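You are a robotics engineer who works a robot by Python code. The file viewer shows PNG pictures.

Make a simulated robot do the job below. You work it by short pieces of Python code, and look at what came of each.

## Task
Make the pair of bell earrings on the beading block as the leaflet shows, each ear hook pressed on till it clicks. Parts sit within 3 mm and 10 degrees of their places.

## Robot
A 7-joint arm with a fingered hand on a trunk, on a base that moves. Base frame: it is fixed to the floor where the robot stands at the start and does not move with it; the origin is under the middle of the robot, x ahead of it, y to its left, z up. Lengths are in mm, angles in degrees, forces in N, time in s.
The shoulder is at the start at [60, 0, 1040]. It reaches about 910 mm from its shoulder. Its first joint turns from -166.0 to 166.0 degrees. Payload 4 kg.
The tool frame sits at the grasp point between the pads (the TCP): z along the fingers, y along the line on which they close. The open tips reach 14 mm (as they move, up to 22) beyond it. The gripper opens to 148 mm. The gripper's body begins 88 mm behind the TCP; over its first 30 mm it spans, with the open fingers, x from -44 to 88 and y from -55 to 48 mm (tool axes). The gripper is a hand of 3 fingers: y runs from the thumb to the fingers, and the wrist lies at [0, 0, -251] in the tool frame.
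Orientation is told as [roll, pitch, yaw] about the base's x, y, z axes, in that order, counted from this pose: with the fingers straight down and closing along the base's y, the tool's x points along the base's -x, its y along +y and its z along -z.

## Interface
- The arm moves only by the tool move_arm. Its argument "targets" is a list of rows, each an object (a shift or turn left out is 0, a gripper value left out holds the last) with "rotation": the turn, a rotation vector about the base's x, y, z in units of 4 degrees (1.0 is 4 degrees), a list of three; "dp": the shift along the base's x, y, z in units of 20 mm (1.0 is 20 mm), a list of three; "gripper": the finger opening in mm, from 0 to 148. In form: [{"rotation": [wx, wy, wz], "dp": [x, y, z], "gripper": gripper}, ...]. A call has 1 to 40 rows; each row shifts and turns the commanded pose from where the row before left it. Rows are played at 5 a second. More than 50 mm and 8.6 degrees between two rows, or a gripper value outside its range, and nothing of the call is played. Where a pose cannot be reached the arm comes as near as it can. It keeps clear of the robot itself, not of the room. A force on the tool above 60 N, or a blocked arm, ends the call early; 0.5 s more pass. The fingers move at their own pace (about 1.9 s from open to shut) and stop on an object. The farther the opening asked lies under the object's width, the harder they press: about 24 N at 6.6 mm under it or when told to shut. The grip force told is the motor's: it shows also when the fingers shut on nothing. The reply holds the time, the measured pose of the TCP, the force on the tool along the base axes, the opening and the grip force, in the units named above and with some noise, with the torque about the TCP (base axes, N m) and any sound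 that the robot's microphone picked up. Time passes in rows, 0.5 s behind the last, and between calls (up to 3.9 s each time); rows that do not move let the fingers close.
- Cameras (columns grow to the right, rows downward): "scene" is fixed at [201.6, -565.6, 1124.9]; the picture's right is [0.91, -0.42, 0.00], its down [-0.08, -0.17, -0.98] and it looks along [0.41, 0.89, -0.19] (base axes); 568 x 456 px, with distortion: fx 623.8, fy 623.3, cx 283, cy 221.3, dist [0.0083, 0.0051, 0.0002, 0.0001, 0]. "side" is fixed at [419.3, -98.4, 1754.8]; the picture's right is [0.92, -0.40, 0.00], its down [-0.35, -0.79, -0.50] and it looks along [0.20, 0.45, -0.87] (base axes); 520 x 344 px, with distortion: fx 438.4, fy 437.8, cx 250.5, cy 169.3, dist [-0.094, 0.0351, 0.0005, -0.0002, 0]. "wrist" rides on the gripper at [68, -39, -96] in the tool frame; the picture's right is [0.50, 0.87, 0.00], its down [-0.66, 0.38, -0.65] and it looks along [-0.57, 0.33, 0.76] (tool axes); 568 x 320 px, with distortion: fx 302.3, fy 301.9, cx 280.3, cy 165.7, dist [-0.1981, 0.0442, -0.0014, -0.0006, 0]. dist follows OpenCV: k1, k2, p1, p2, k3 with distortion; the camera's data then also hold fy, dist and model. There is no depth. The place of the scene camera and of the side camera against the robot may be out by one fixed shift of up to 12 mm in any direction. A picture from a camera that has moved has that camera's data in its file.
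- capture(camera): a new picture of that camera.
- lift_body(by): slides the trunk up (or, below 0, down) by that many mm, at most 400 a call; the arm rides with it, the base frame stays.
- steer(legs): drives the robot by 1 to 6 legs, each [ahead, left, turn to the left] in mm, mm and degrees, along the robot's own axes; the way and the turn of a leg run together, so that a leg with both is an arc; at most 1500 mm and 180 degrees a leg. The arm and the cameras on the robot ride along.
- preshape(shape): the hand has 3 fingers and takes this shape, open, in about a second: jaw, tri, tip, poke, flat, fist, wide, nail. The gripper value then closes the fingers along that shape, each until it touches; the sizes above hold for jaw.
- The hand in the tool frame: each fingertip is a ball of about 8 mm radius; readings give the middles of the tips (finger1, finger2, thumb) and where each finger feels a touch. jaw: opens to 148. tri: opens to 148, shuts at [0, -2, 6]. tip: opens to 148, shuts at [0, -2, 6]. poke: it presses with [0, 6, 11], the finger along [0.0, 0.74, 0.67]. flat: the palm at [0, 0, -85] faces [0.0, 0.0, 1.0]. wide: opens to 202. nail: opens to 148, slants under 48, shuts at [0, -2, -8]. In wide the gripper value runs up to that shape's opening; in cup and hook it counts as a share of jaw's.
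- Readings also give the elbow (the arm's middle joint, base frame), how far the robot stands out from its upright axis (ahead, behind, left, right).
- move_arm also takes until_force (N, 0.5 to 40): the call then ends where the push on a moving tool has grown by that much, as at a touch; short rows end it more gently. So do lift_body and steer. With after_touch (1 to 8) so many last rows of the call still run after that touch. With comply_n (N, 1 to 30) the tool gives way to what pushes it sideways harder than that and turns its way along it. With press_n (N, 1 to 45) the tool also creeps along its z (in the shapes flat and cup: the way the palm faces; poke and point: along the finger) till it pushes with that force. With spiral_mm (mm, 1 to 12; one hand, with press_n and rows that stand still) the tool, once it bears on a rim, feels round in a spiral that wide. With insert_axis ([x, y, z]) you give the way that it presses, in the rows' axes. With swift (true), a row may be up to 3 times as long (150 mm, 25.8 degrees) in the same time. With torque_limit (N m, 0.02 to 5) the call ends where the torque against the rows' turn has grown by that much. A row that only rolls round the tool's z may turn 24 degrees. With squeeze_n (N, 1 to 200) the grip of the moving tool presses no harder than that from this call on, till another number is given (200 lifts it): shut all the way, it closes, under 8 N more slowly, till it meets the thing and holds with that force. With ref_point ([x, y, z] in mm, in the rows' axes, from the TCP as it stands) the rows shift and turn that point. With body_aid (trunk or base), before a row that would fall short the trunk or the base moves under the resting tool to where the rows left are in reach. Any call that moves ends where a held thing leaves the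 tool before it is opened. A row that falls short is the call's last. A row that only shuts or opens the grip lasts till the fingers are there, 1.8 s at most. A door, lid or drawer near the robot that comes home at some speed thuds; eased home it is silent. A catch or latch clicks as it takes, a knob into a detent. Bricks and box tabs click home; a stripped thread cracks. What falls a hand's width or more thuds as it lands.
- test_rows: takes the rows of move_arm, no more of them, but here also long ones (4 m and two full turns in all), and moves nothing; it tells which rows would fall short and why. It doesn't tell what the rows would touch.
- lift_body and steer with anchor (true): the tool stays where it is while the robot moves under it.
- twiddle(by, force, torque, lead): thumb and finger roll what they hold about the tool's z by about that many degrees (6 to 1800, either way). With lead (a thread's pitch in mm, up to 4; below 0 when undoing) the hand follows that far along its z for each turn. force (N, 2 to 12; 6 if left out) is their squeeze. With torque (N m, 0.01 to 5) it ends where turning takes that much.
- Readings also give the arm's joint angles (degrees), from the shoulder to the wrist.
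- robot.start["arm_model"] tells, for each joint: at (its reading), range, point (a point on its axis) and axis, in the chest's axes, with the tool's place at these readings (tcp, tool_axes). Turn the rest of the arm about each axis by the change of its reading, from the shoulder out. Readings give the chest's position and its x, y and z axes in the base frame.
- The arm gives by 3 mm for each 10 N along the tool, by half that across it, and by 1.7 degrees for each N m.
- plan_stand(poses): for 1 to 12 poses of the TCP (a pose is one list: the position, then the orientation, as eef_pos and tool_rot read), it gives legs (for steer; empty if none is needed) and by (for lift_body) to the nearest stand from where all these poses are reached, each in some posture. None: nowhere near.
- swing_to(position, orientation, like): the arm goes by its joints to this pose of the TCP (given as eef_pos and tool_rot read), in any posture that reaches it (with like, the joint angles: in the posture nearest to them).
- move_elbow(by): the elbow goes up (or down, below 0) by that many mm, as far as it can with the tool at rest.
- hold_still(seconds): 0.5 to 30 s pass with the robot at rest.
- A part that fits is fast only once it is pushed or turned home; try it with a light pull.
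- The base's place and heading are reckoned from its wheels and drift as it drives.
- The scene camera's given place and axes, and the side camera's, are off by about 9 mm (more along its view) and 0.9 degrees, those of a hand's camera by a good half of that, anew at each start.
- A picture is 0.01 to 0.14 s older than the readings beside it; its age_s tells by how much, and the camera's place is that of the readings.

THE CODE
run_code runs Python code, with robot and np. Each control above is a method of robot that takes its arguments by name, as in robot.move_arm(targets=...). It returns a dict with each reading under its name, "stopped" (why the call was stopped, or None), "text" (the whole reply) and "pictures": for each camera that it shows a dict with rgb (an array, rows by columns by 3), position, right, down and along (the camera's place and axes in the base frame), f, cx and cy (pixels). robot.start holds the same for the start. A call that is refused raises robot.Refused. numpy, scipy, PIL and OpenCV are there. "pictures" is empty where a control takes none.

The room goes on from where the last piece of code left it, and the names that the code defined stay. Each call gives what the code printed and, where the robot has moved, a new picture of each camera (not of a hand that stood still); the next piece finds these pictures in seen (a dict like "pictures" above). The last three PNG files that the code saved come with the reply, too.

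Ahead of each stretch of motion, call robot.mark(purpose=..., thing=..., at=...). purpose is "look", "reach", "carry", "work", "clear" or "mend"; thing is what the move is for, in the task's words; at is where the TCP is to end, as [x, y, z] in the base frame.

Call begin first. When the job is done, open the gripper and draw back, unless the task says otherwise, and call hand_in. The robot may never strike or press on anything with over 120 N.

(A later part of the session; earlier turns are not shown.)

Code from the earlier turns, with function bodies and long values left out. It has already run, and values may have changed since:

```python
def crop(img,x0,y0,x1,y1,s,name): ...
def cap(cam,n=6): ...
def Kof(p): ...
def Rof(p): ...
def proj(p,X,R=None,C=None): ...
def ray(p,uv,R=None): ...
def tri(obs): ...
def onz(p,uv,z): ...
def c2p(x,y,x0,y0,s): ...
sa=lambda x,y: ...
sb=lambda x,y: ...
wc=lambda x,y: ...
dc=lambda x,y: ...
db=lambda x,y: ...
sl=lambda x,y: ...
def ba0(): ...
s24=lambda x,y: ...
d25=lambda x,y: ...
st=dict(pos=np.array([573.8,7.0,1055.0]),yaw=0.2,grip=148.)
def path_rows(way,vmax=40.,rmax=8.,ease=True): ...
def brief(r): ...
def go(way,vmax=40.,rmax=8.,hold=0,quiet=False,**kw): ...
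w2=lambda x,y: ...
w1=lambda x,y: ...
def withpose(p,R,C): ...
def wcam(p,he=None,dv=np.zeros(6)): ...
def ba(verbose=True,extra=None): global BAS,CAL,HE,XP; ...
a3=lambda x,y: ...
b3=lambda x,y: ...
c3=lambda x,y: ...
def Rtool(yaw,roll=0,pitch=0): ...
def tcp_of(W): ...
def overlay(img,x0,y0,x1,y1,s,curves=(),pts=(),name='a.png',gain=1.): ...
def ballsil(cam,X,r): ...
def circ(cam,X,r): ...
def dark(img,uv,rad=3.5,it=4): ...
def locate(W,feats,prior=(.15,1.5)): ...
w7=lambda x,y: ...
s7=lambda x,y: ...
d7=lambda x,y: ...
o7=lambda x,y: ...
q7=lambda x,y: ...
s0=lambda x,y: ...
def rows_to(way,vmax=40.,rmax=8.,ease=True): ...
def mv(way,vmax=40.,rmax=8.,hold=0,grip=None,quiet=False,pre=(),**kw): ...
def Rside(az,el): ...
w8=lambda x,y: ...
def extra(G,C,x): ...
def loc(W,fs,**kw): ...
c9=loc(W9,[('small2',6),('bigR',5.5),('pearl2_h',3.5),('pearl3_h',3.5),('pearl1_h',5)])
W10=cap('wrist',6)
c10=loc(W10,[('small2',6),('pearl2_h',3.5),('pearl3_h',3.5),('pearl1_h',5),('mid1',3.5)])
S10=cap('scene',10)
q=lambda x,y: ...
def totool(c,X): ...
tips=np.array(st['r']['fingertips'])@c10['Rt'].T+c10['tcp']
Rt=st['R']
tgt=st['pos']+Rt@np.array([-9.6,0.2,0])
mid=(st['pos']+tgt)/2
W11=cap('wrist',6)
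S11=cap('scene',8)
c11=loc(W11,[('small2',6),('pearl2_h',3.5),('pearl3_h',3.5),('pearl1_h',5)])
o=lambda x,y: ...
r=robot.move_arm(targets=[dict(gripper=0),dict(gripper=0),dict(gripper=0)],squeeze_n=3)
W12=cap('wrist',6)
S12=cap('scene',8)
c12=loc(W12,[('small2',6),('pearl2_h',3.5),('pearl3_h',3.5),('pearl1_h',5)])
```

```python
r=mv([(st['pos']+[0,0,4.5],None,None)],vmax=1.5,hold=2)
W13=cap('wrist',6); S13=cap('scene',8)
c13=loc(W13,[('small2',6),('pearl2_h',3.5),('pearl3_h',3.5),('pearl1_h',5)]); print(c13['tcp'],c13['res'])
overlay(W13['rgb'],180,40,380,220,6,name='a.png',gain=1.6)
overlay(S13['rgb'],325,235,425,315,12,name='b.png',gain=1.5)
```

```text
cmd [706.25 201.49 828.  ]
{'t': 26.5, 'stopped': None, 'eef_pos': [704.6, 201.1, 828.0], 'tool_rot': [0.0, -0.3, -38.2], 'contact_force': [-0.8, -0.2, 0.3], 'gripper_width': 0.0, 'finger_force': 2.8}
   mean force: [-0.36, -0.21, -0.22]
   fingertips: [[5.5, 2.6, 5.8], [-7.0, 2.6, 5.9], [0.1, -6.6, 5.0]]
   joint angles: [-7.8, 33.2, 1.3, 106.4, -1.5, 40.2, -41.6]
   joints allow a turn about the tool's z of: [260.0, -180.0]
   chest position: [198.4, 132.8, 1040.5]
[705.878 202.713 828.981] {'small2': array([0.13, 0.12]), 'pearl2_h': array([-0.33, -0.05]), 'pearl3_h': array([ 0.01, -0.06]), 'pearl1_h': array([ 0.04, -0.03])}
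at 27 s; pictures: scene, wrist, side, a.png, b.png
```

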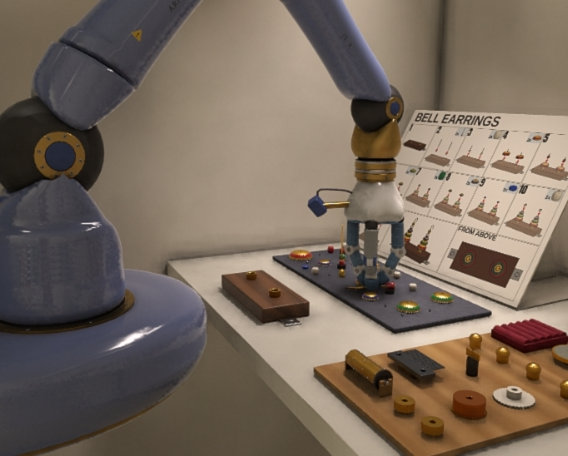

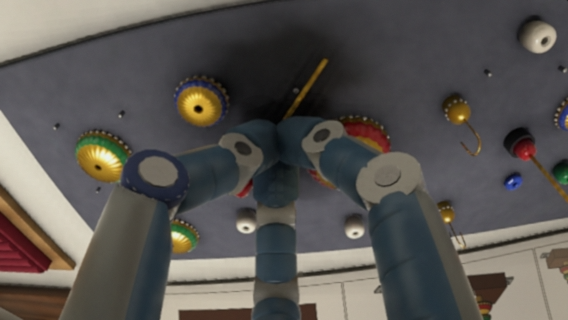

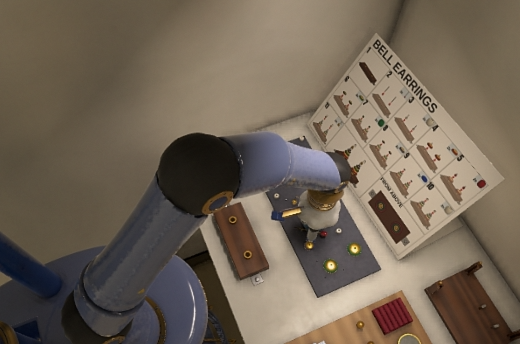

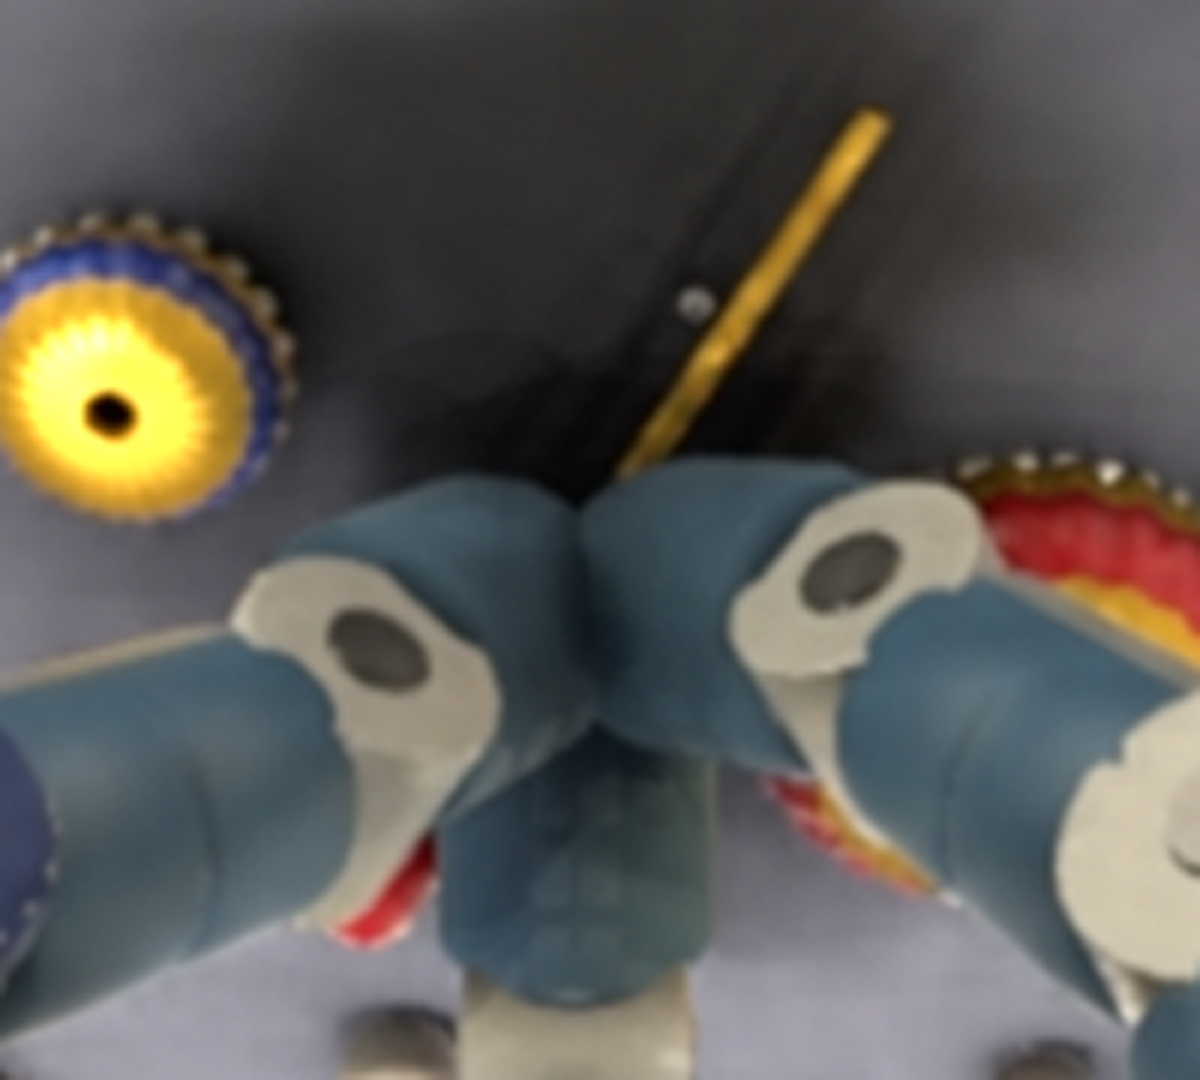

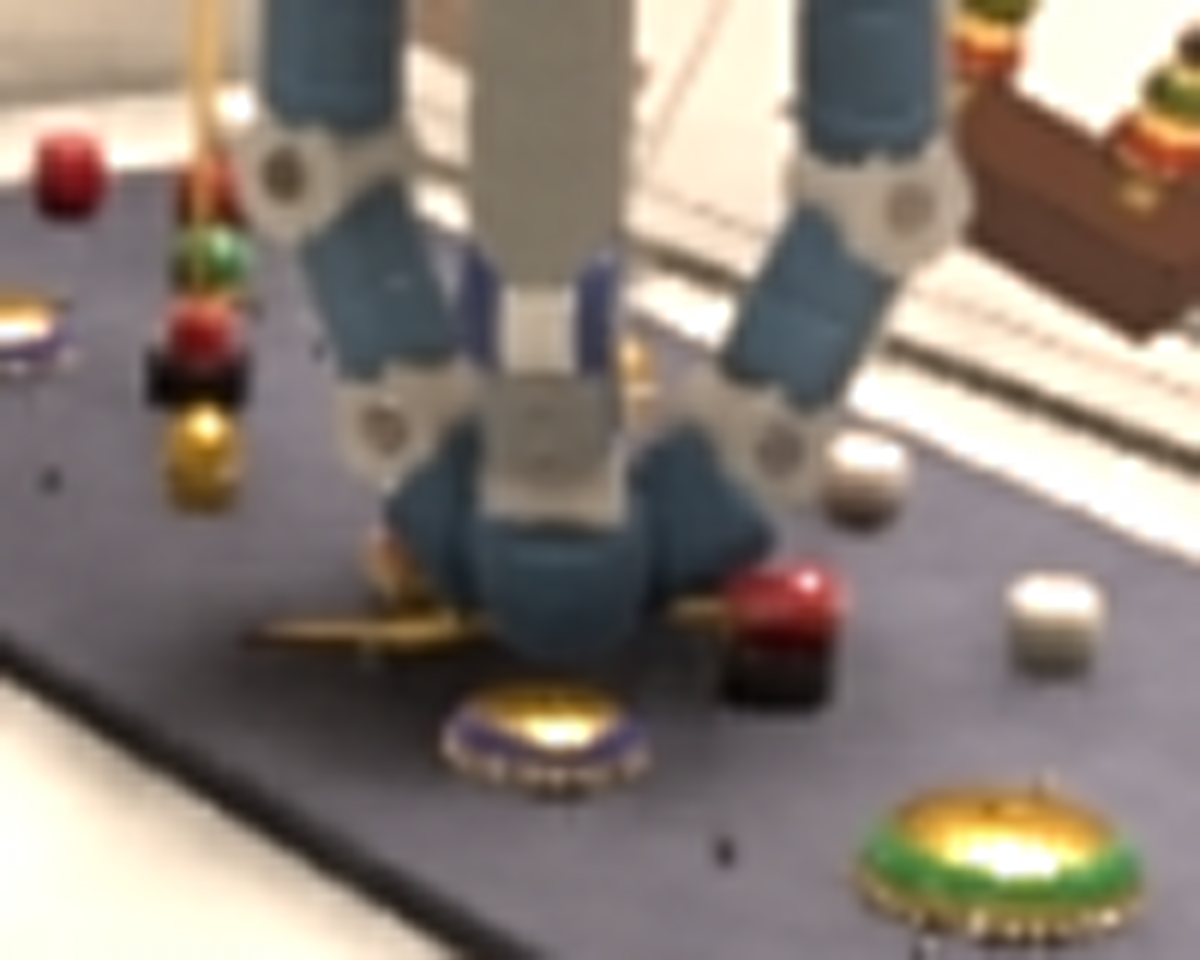

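```python
robot.mark(purpose='mend',thing='tipped head pin',at=[692,213,862])
r=mv([(st['pos']+[0,0,12],None,None),([692,213,862],None,None)],vmax=20)
r=robot.preshape(shape='nail'); brief(r); st['grip']=r['gripper_width']
r=mv([([692,213,842],None,None)],grip=18,vmax=4,hold=5)
W14=cap('wrist',6); S14=cap('scene',8)
c14=loc(W14,[('small2',5),('pearl2_h',3.2),('pearl3_h',3.2),('pearl1_h',5)]); print(c14['tcp'],c14['res'])
tips=np.array(st['r']['fingertips'])@c14['Rt'].T+c14['tcp']
overlay(W14['rgb'],160,50,400,260,5,[(ballsil(c14,x,8),(255,255,0)) for x in tips],name='a.png',gain=1.6)
overlay(S14['rgb'],315,215,425,315,11,[(ballsil(CAL['S'],x,8),(255,255,0)) for x in tips],name='b.png',gain=1.5)
```

```text
cmd [692. 213. 862.]
{'t': 27.6, 'stopped': None, 'eef_pos': [690.0, 214.4, 861.4], 'tool_rot': [0.0, -0.4, -38.3], 'contact_force': [0.1, -0.9, 1.1], 'gripper_width': 0.0, 'finger_force': 2.8}
   fingertips: [[5.5, 2.6, 5.8], [-6.9, 3.0, 4.8], [0.1, -6.6, 5.0]]
   joint angles: [-9.3, 27.9, 1.7, 108.3, -1.5, 43.6, -39.8]
   joints allow a turn about the tool's z of: [260.0, -180.0]
   chest position: [198.2, 132.9, 1040.5]
{'t': 28.5, 'stopped': None, 'eef_pos': [690.2, 214.2, 860.9], 'tool_rot': [-0.1, -0.3, -38.2], 'contact_force': [0.0, 0.7, -0.9], 'gripper_width': 139.2, 'finger_force': 0.1}
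   fingertips: [[64.9, 37.0, 8.8], [-67.6, 39.1, 7.1], [-0.2, -78.5, 7.4]]
   joint angles: [-9.2, 28.0, 1.7, 108.2, -1.5, 43.7, -39.8]
   chest position: [198.3, 132.8, 1040.5]
cmd [692. 213. 842.]
{'t': 31.3, 'stopped': None, 'eef_pos': [690.8, 214.1, 841.9], 'tool_rot': [-0.1, -0.3, -38.2], 'contact_force': [0.0, -0.3, 1.3], 'gripper_width': 20.5, 'finger_force': 0.0}
   mean force: [0.17, 0.2, 0.03]
   fingertips: [[14.8, 9.2, -8.3], [-13.9, 9.4, -8.0], [-0.1, -19.1, -7.8]]
   joint angles: [-9.2, 30.1, 1.7, 108.8, -1.7, 40.9, -39.8]
   joints allow a turn about the tool's z of: [260.0, -180.0]
   chest position: [198.3, 132.8, 1040.5]
[692.063 214.144 842.533] {'small2': array([1.51, 0.19]), 'pearl2_h': array([-0.37,  0.04]), 'pearl3_h': array([-0.17,  0.  ]), 'pearl1_h': array([ 0.04, -0.25])}
at 31 s; pictures: scene, wrist, side, a.png, b.png
```

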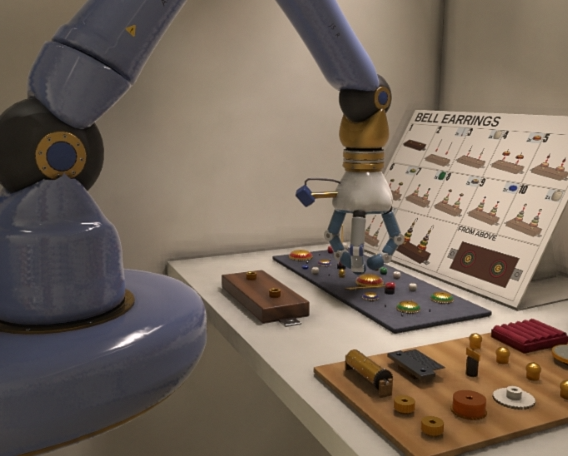

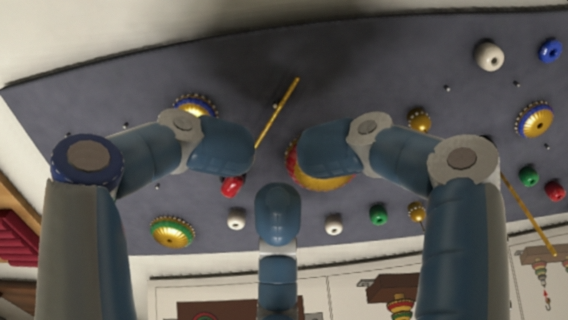

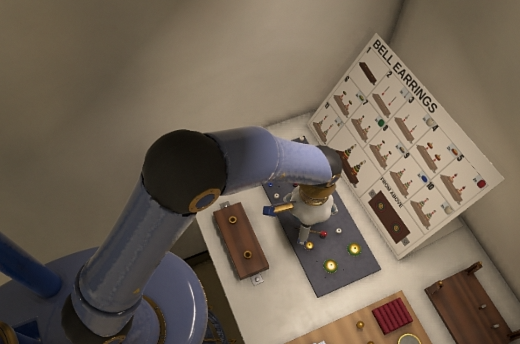

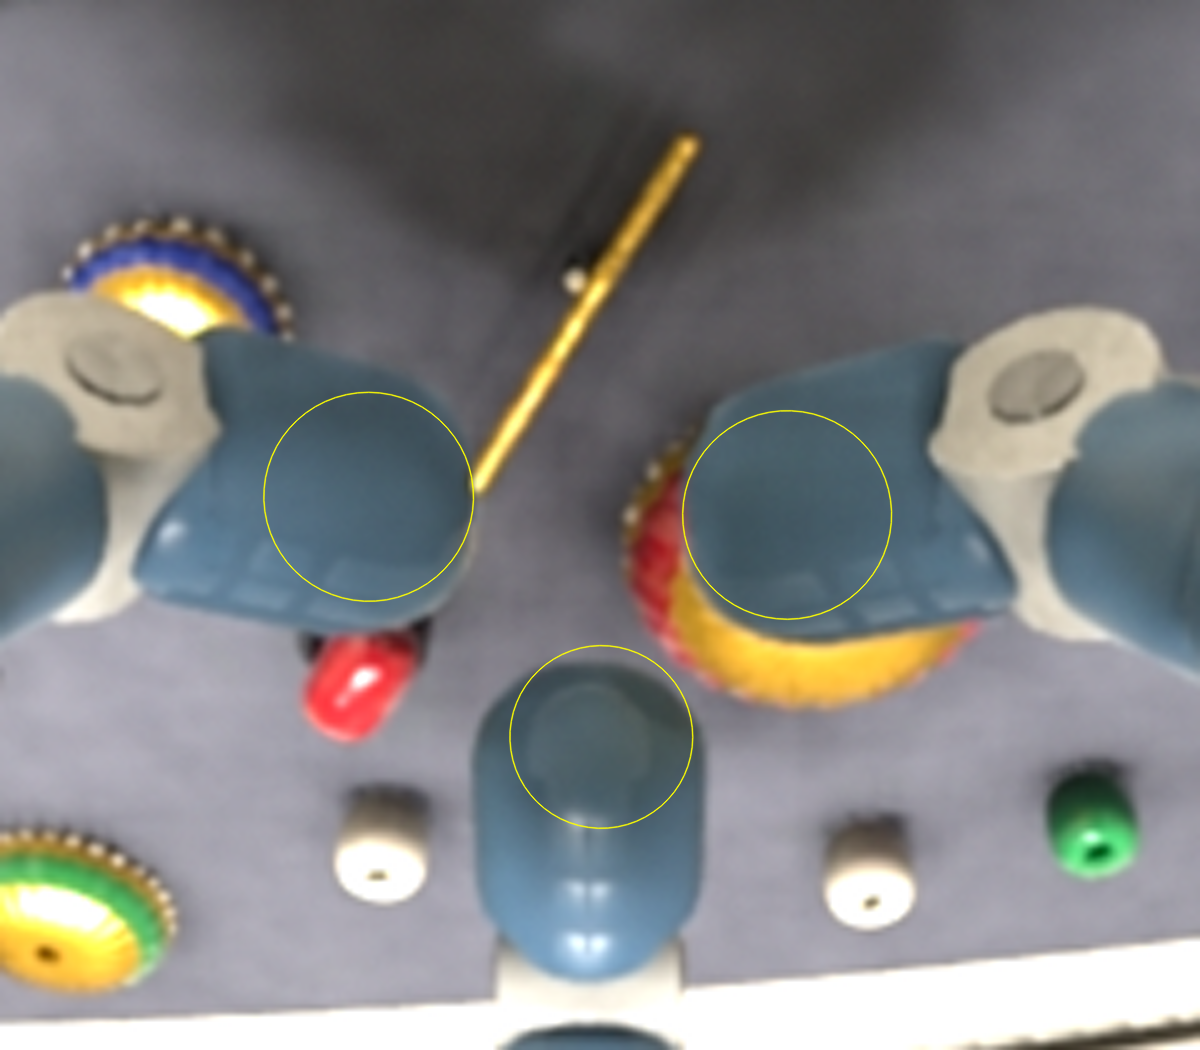

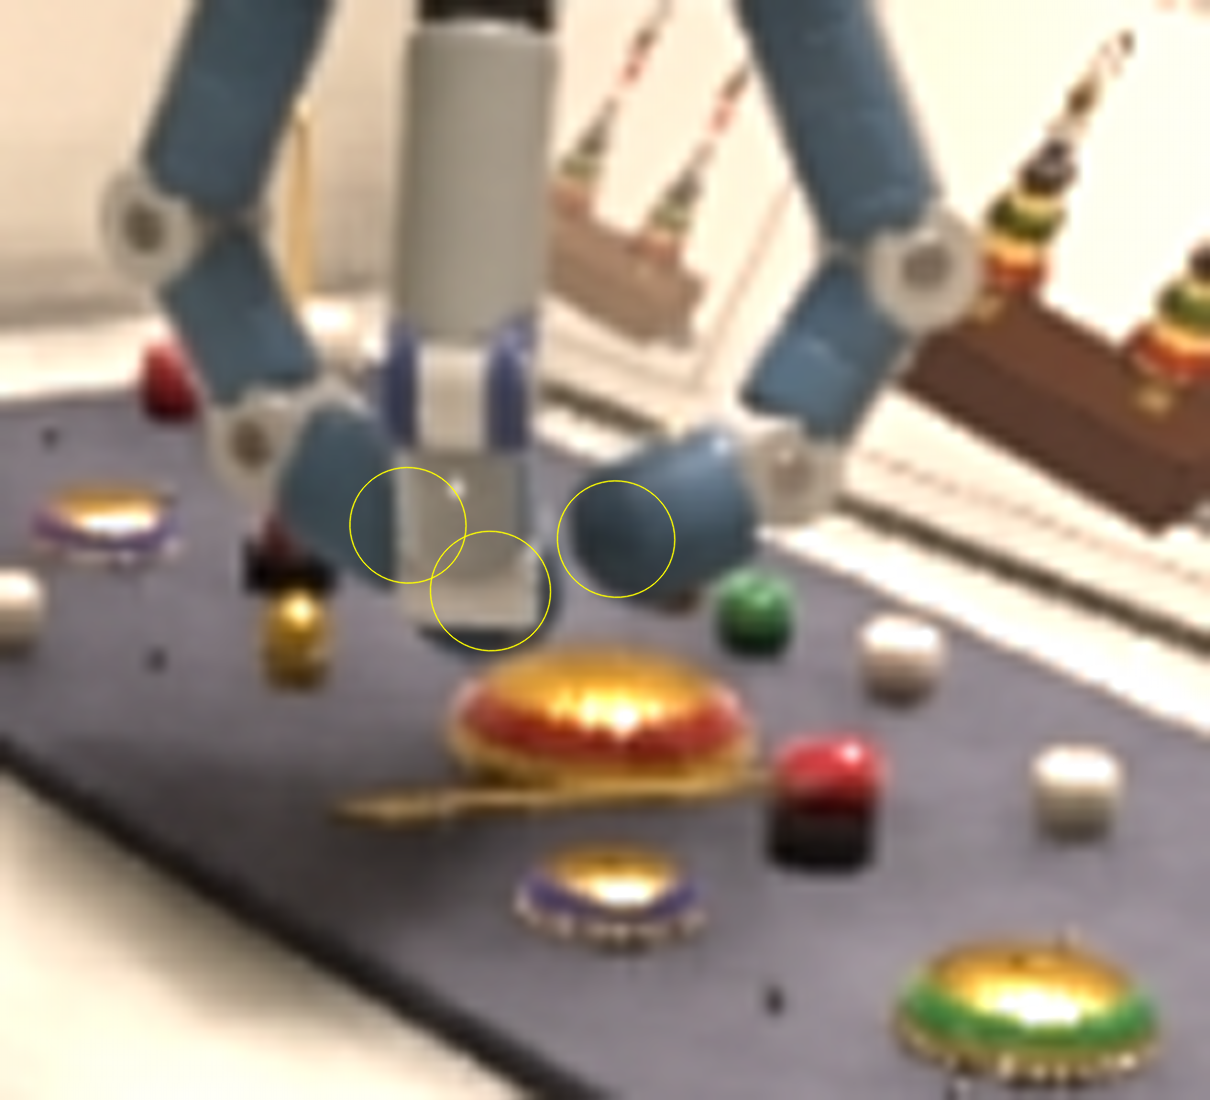

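```python
off=c14['tcp']-st['pos']; print(off)
tg=np.array([697.3,208.8,0])-off*[1,1,0]
robot.mark(purpose='mend',thing='tipped head pin',at=[tg[0],tg[1],810])
rows,(p,R,g)=rows_to([([tg[0],tg[1],830],-40.4,None),([tg[0],tg[1],814],None,None)],vmax=5)
rows+=[dict(dp=[0,0,-0.8/20])]*10
r=robot.move_arm(targets=rows,until_force=1.5); brief(r); st['r']=r; st['R']=R; st['pos']=np.array([tg[0],tg[1],r['eef_pos'][2]+0.2])
W15=cap('wrist',6); S15=cap('scene',6)
c15=loc(W15,[('pearl2_h',3.5),('pearl3_h',3.5),('pearl1_h',5),('mid2',3)]); print(c15['tcp'],c15['res'])
overlay(W15['rgb'],160,50,400,260,5,name='a.png',gain=1.6)
overlay(S15['rgb'],325,235,425,315,12,name='b.png',gain=1.5)
```

```text
[0.063 1.144 0.533]
{'t': 35.2, 'stopped': "stopped in row 17: the force on the tool changed by as much as was asked; the commanded pose now lies on the row's line, as far along as the tool got", 'eef_pos': [696.4, 209.2, 807.6], 'tool_rot': [-0.1, -0.2, -40.2], 'contact_force': [-0.1, 0.2, 1.1], 'gripper_width': 17.9, 'finger_force': 0.1}
   fingertips: [[14.8, 9.2, -8.3], [-14.8, 8.1, -7.9], [0.1, -16.8, -8.5]]
   touch: [[14.8, 8.9, 0.5], -, -]
   joint angles: [-8.8, 34.7, 1.2, 108.4, -1.5, 36.8, -38.7]
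   joints allow a turn about the tool's z of: [260.0, -180.0]
   chest position: [198.3, 132.9, 1040.5]
   stopped in row 17: the force on the tool changed by as much as was asked; the commanded pose now lies on the row's line, as far along as the tool got
[697.134 207.879 808.951] {'pearl2_h': array([-0.36,  0.15]), 'pearl3_h': array([-0.06, -0.15]), 'pearl1_h': array([ 0.05, -0.  ]), 'mid2': array([ 0.85, -0.03])}
at 35 s; pictures: scene, wrist, side, a.png, b.png
```

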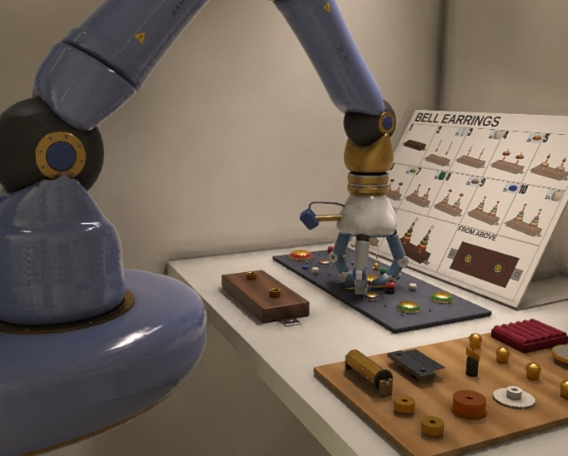

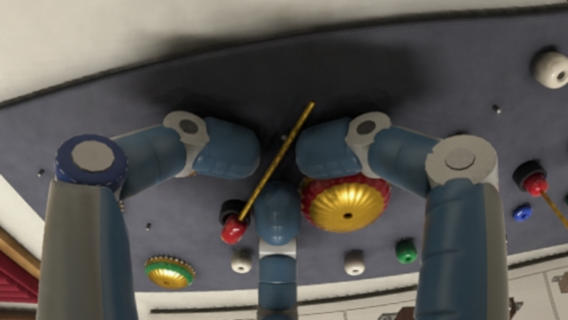

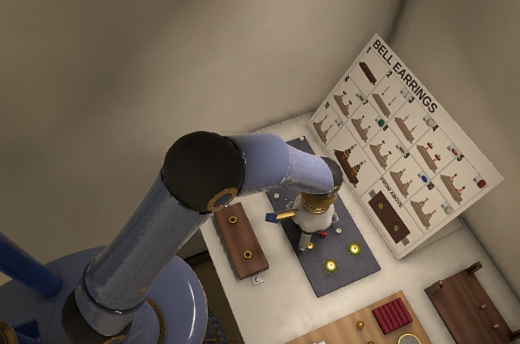

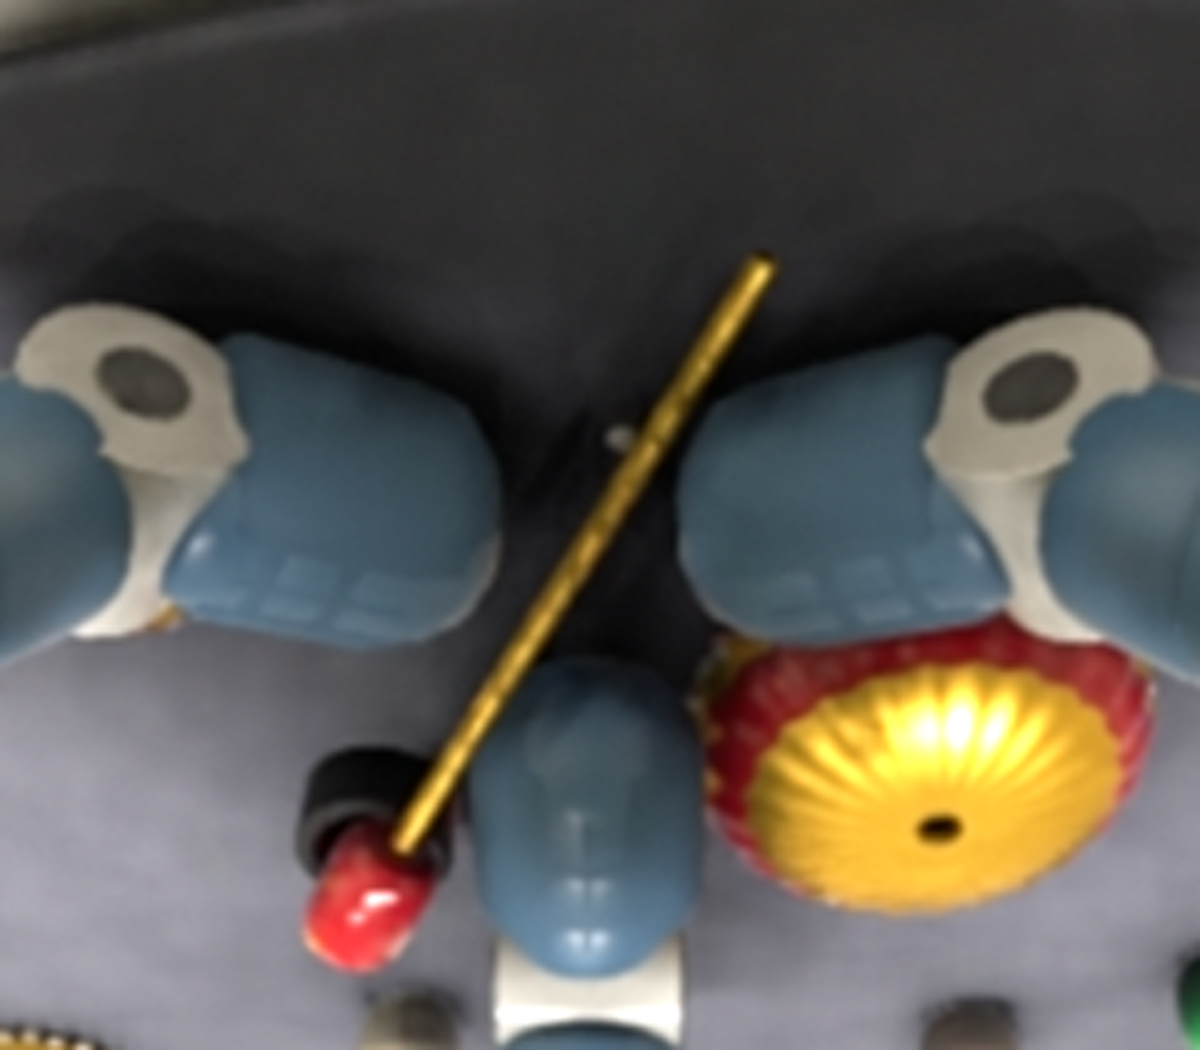

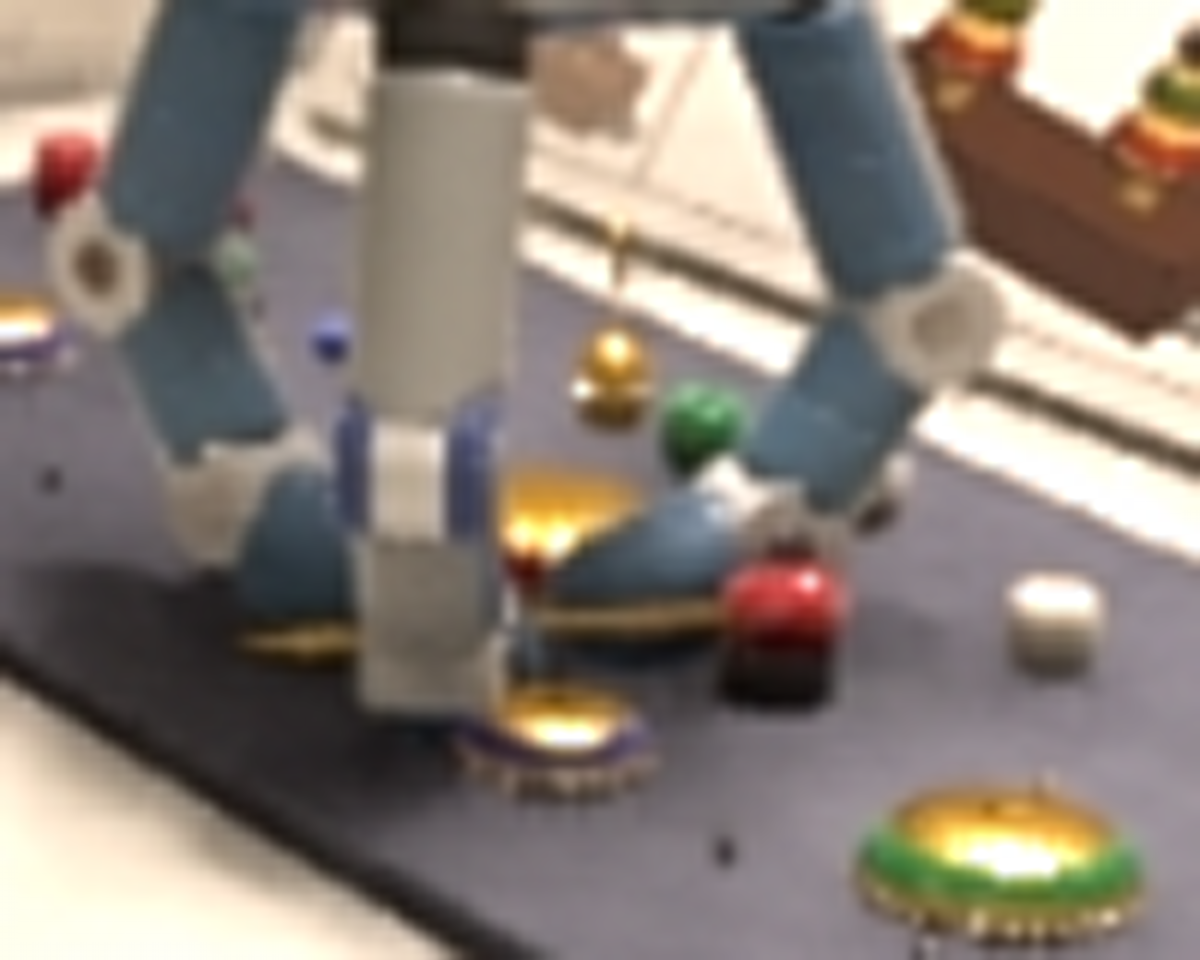

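```python
r=robot.move_arm(targets=[dict(dp=[0,0,.4/20]),dict(gripper=0),dict(gripper=0),dict(gripper=0)],squeeze_n=4); st['grip']=0; st['r']=r; st['pos'][2]+=.4; brief(r)
W16=cap('wrist',6); S16=cap('scene',6)
overlay(W16['rgb'],160,50,400,260,5,name='a.png',gain=1.6)
overlay(S16['rgb'],325,235,425,315,12,name='b.png',gain=1.5)
```

```text
{'t': 37.0, 'stopped': None, 'eef_pos': [697.2, 208.4, 809.7], 'tool_rot': [-0.1, -0.2, -40.2], 'contact_force': [-0.5, 0.3, 2.6], 'gripper_width': 0.6, 'finger_force': 4.0}
   mean force: [0.52, 0.38, 1.97]
   fingertips: [[6.3, 4.0, -9.0], [-6.1, 3.5, -7.6], [-0.5, -9.1, -7.8]]
   touch: [-, -, [0.1, -3.6, -4.3]]
   joint angles: [-8.8, 34.5, 1.2, 108.4, -1.5, 37.0, -38.7]
   joints allow a turn about the tool's z of: [260.0, -180.0]
   chest position: [198.2, 132.8, 1040.5]
at 37 s; pictures: scene, wrist, side, a.png, b.png
```

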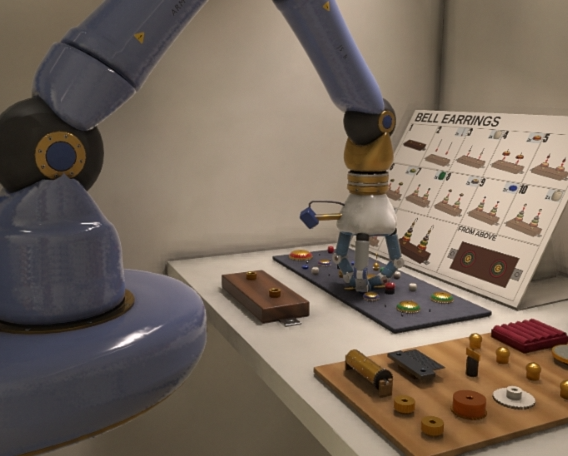

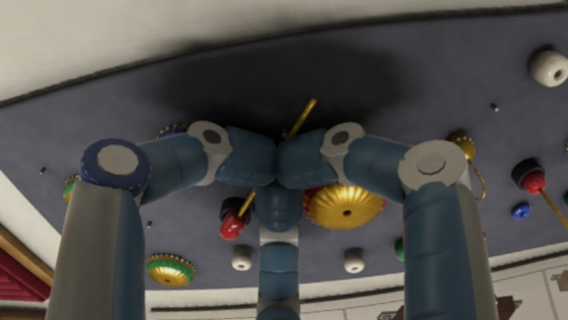

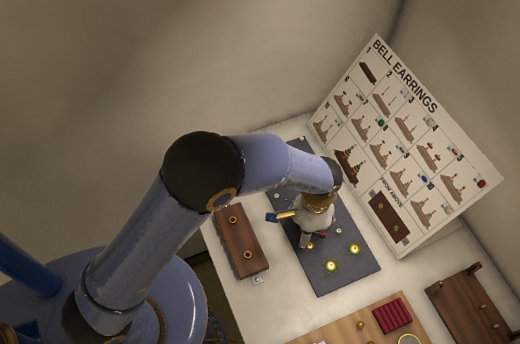

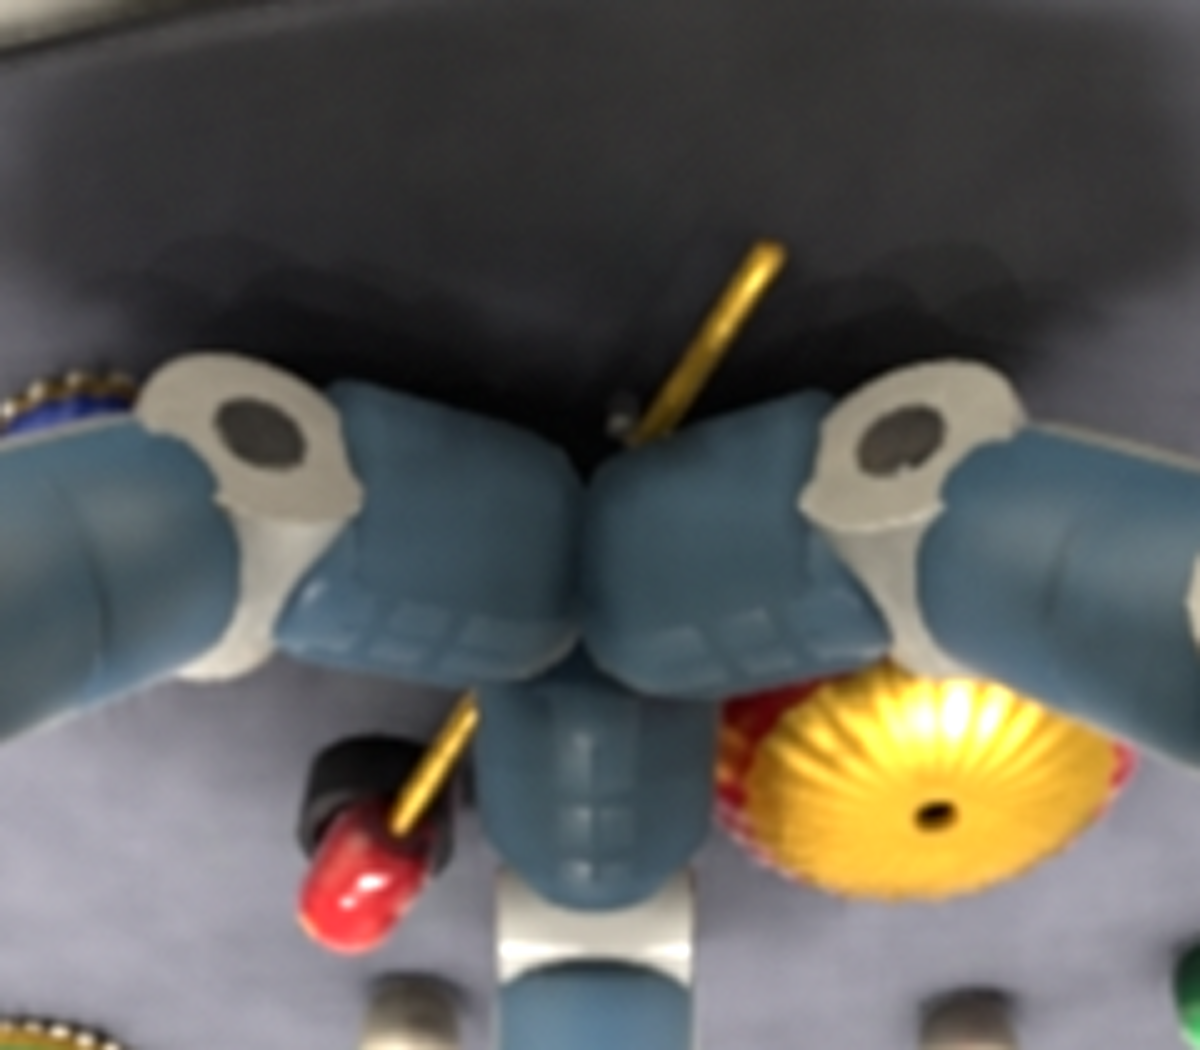

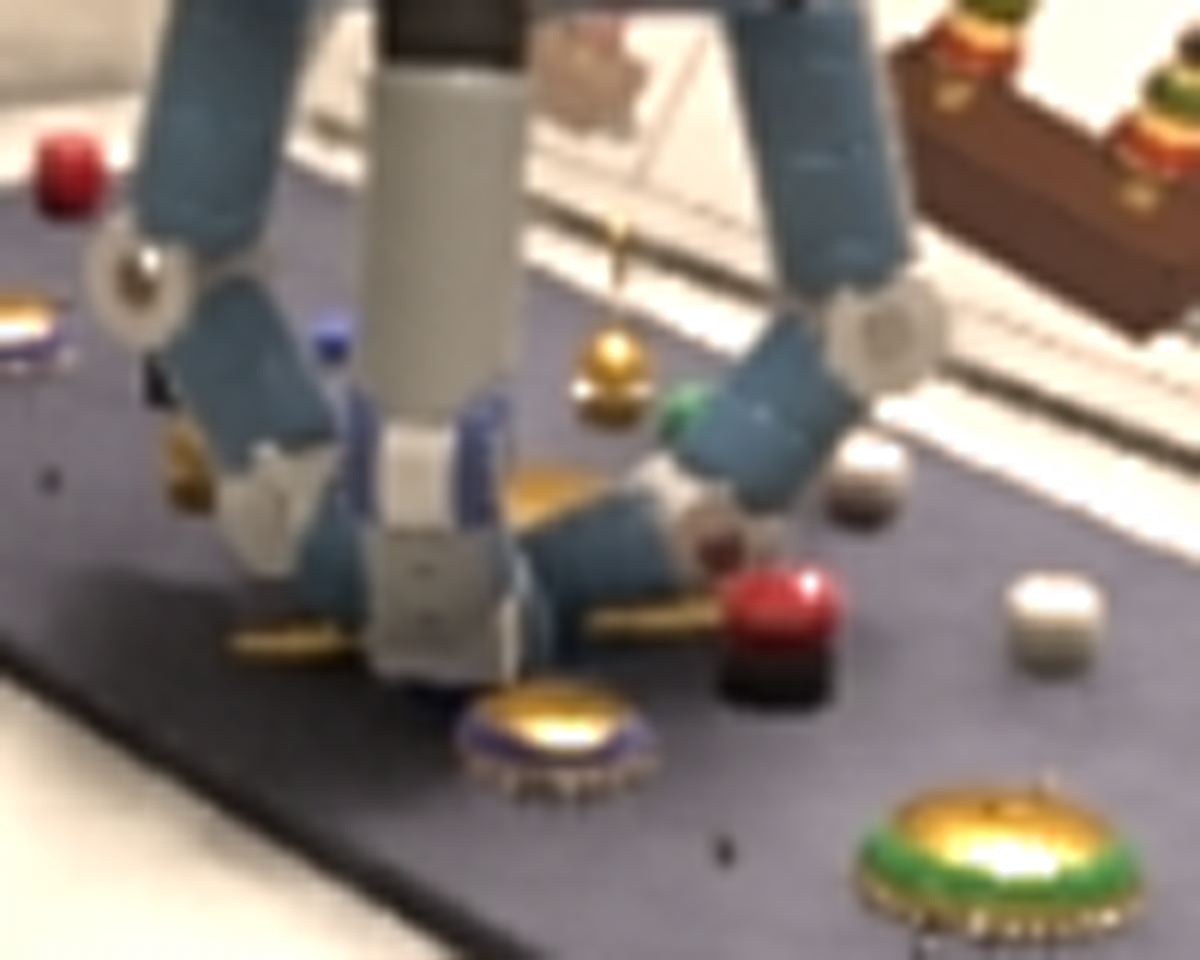

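```python
r=mv([(st['pos']+[0,0,5],None,None)],vmax=2.5,hold=2)
W17=cap('wrist',6); S17=cap('scene',6)
overlay(W17['rgb'],160,50,400,260,5,name='a.png',gain=1.6)
overlay(S17['rgb'],325,235,425,315,12,name='b.png',gain=1.5)
```

```text
cmd [697.24 207.66 813.2 ]
{'t': 38.1, 'stopped': None, 'eef_pos': [696.9, 208.5, 812.5], 'tool_rot': [-0.1, -0.2, -40.2], 'contact_force': [-0.6, 0.6, -0.6], 'gripper_width': 0.0, 'finger_force': 3.8}
   mean force: [0.02, -0.13, 0.74]
   fingertips: [[6.4, 4.2, -8.0], [-6.1, 3.5, -7.6], [0.0, -8.2, -8.6]]
   touch: [-, -, [-0.7, -3.1, -3.1]]
   joint angles: [-8.8, 34.1, 1.2, 108.4, -1.5, 37.5, -38.7]
   joints allow a turn about the tool's z of: [260.0, -180.0]
   chest position: [198.3, 132.8, 1040.5]
at 38 s; pictures: scene, wrist, side, a.png, b.png
```

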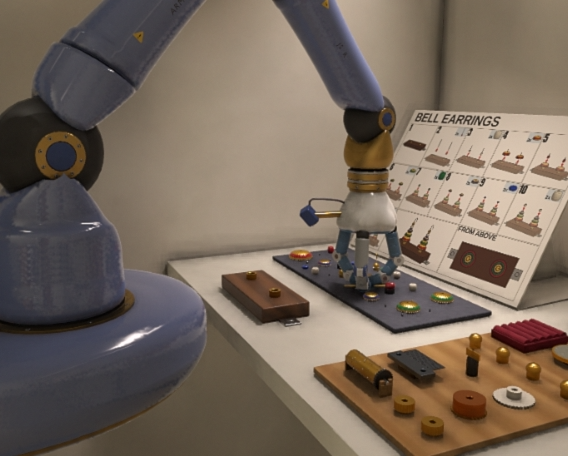

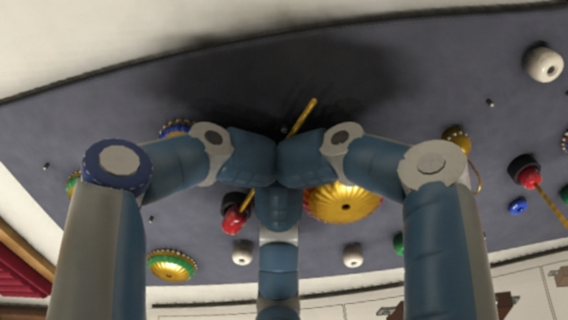

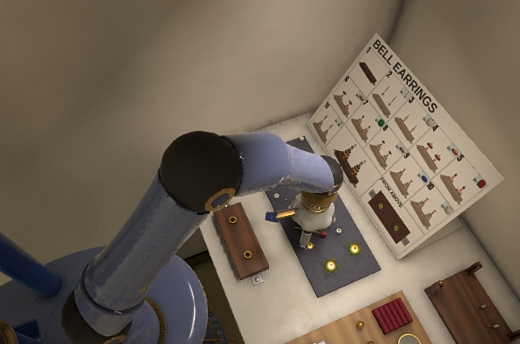

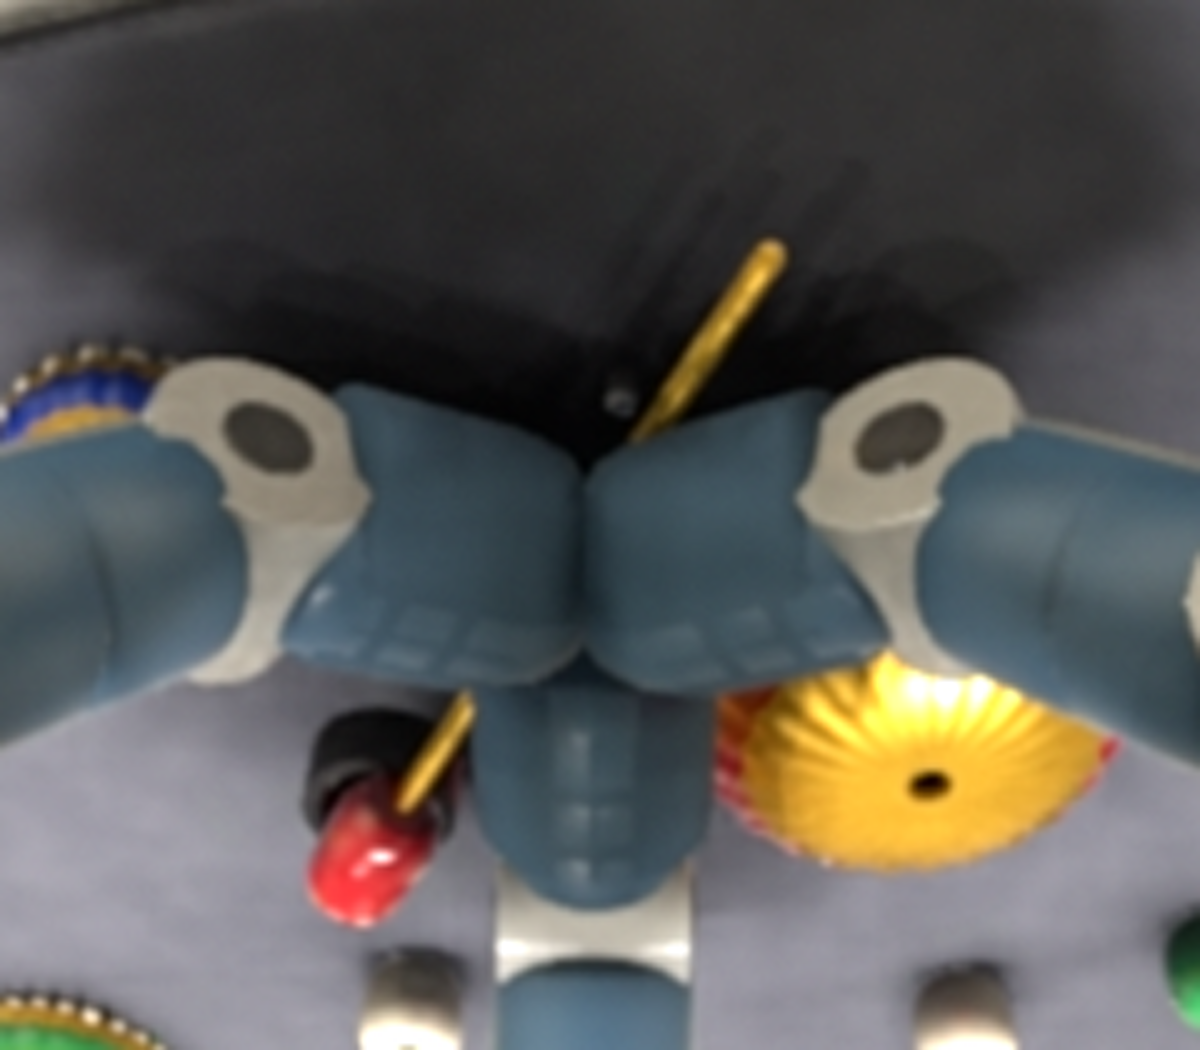

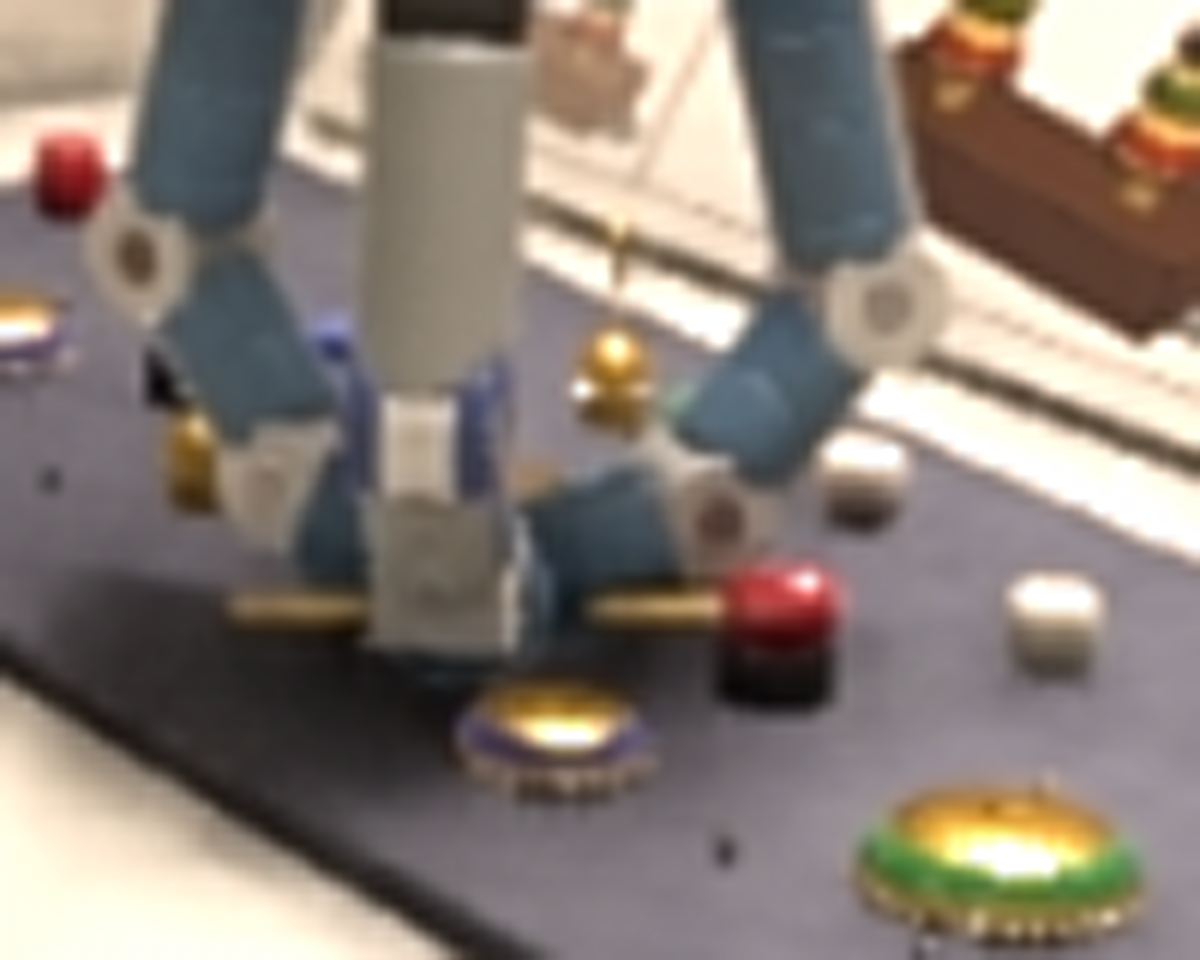

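```python
r=mv([(st['pos']+[0,0,6],None,None)],vmax=2.,hold=2)
W18=cap('wrist',6); S18=cap('scene',6)
overlay(W18['rgb'],160,50,400,260,5,name='a.png',gain=1.6)
overlay(S18['rgb'],325,235,425,315,12,name='b.png',gain=1.5)
```

```text
cmd [697.24 207.66 819.2 ]
{'t': 39.4, 'stopped': None, 'eef_pos': [696.2, 208.9, 820.0], 'tool_rot': [-0.1, -0.2, -40.2], 'contact_force': [-0.1, 0.3, -0.5], 'gripper_width': 0.0, 'finger_force': 4.0}
   mean force: [-0.75, -0.03, 0.49]
   fingertips: [[6.3, 3.0, -9.6], [-6.1, 3.5, -7.6], [0.0, -8.2, -8.6]]
   joint angles: [-8.8, 33.4, 1.2, 108.3, -1.5, 38.3, -38.7]
   joints allow a turn about the tool's z of: [260.0, -180.0]
   chest position: [198.3, 132.8, 1040.5]
at 39 s; pictures: scene, wrist, side, a.png, b.png
```

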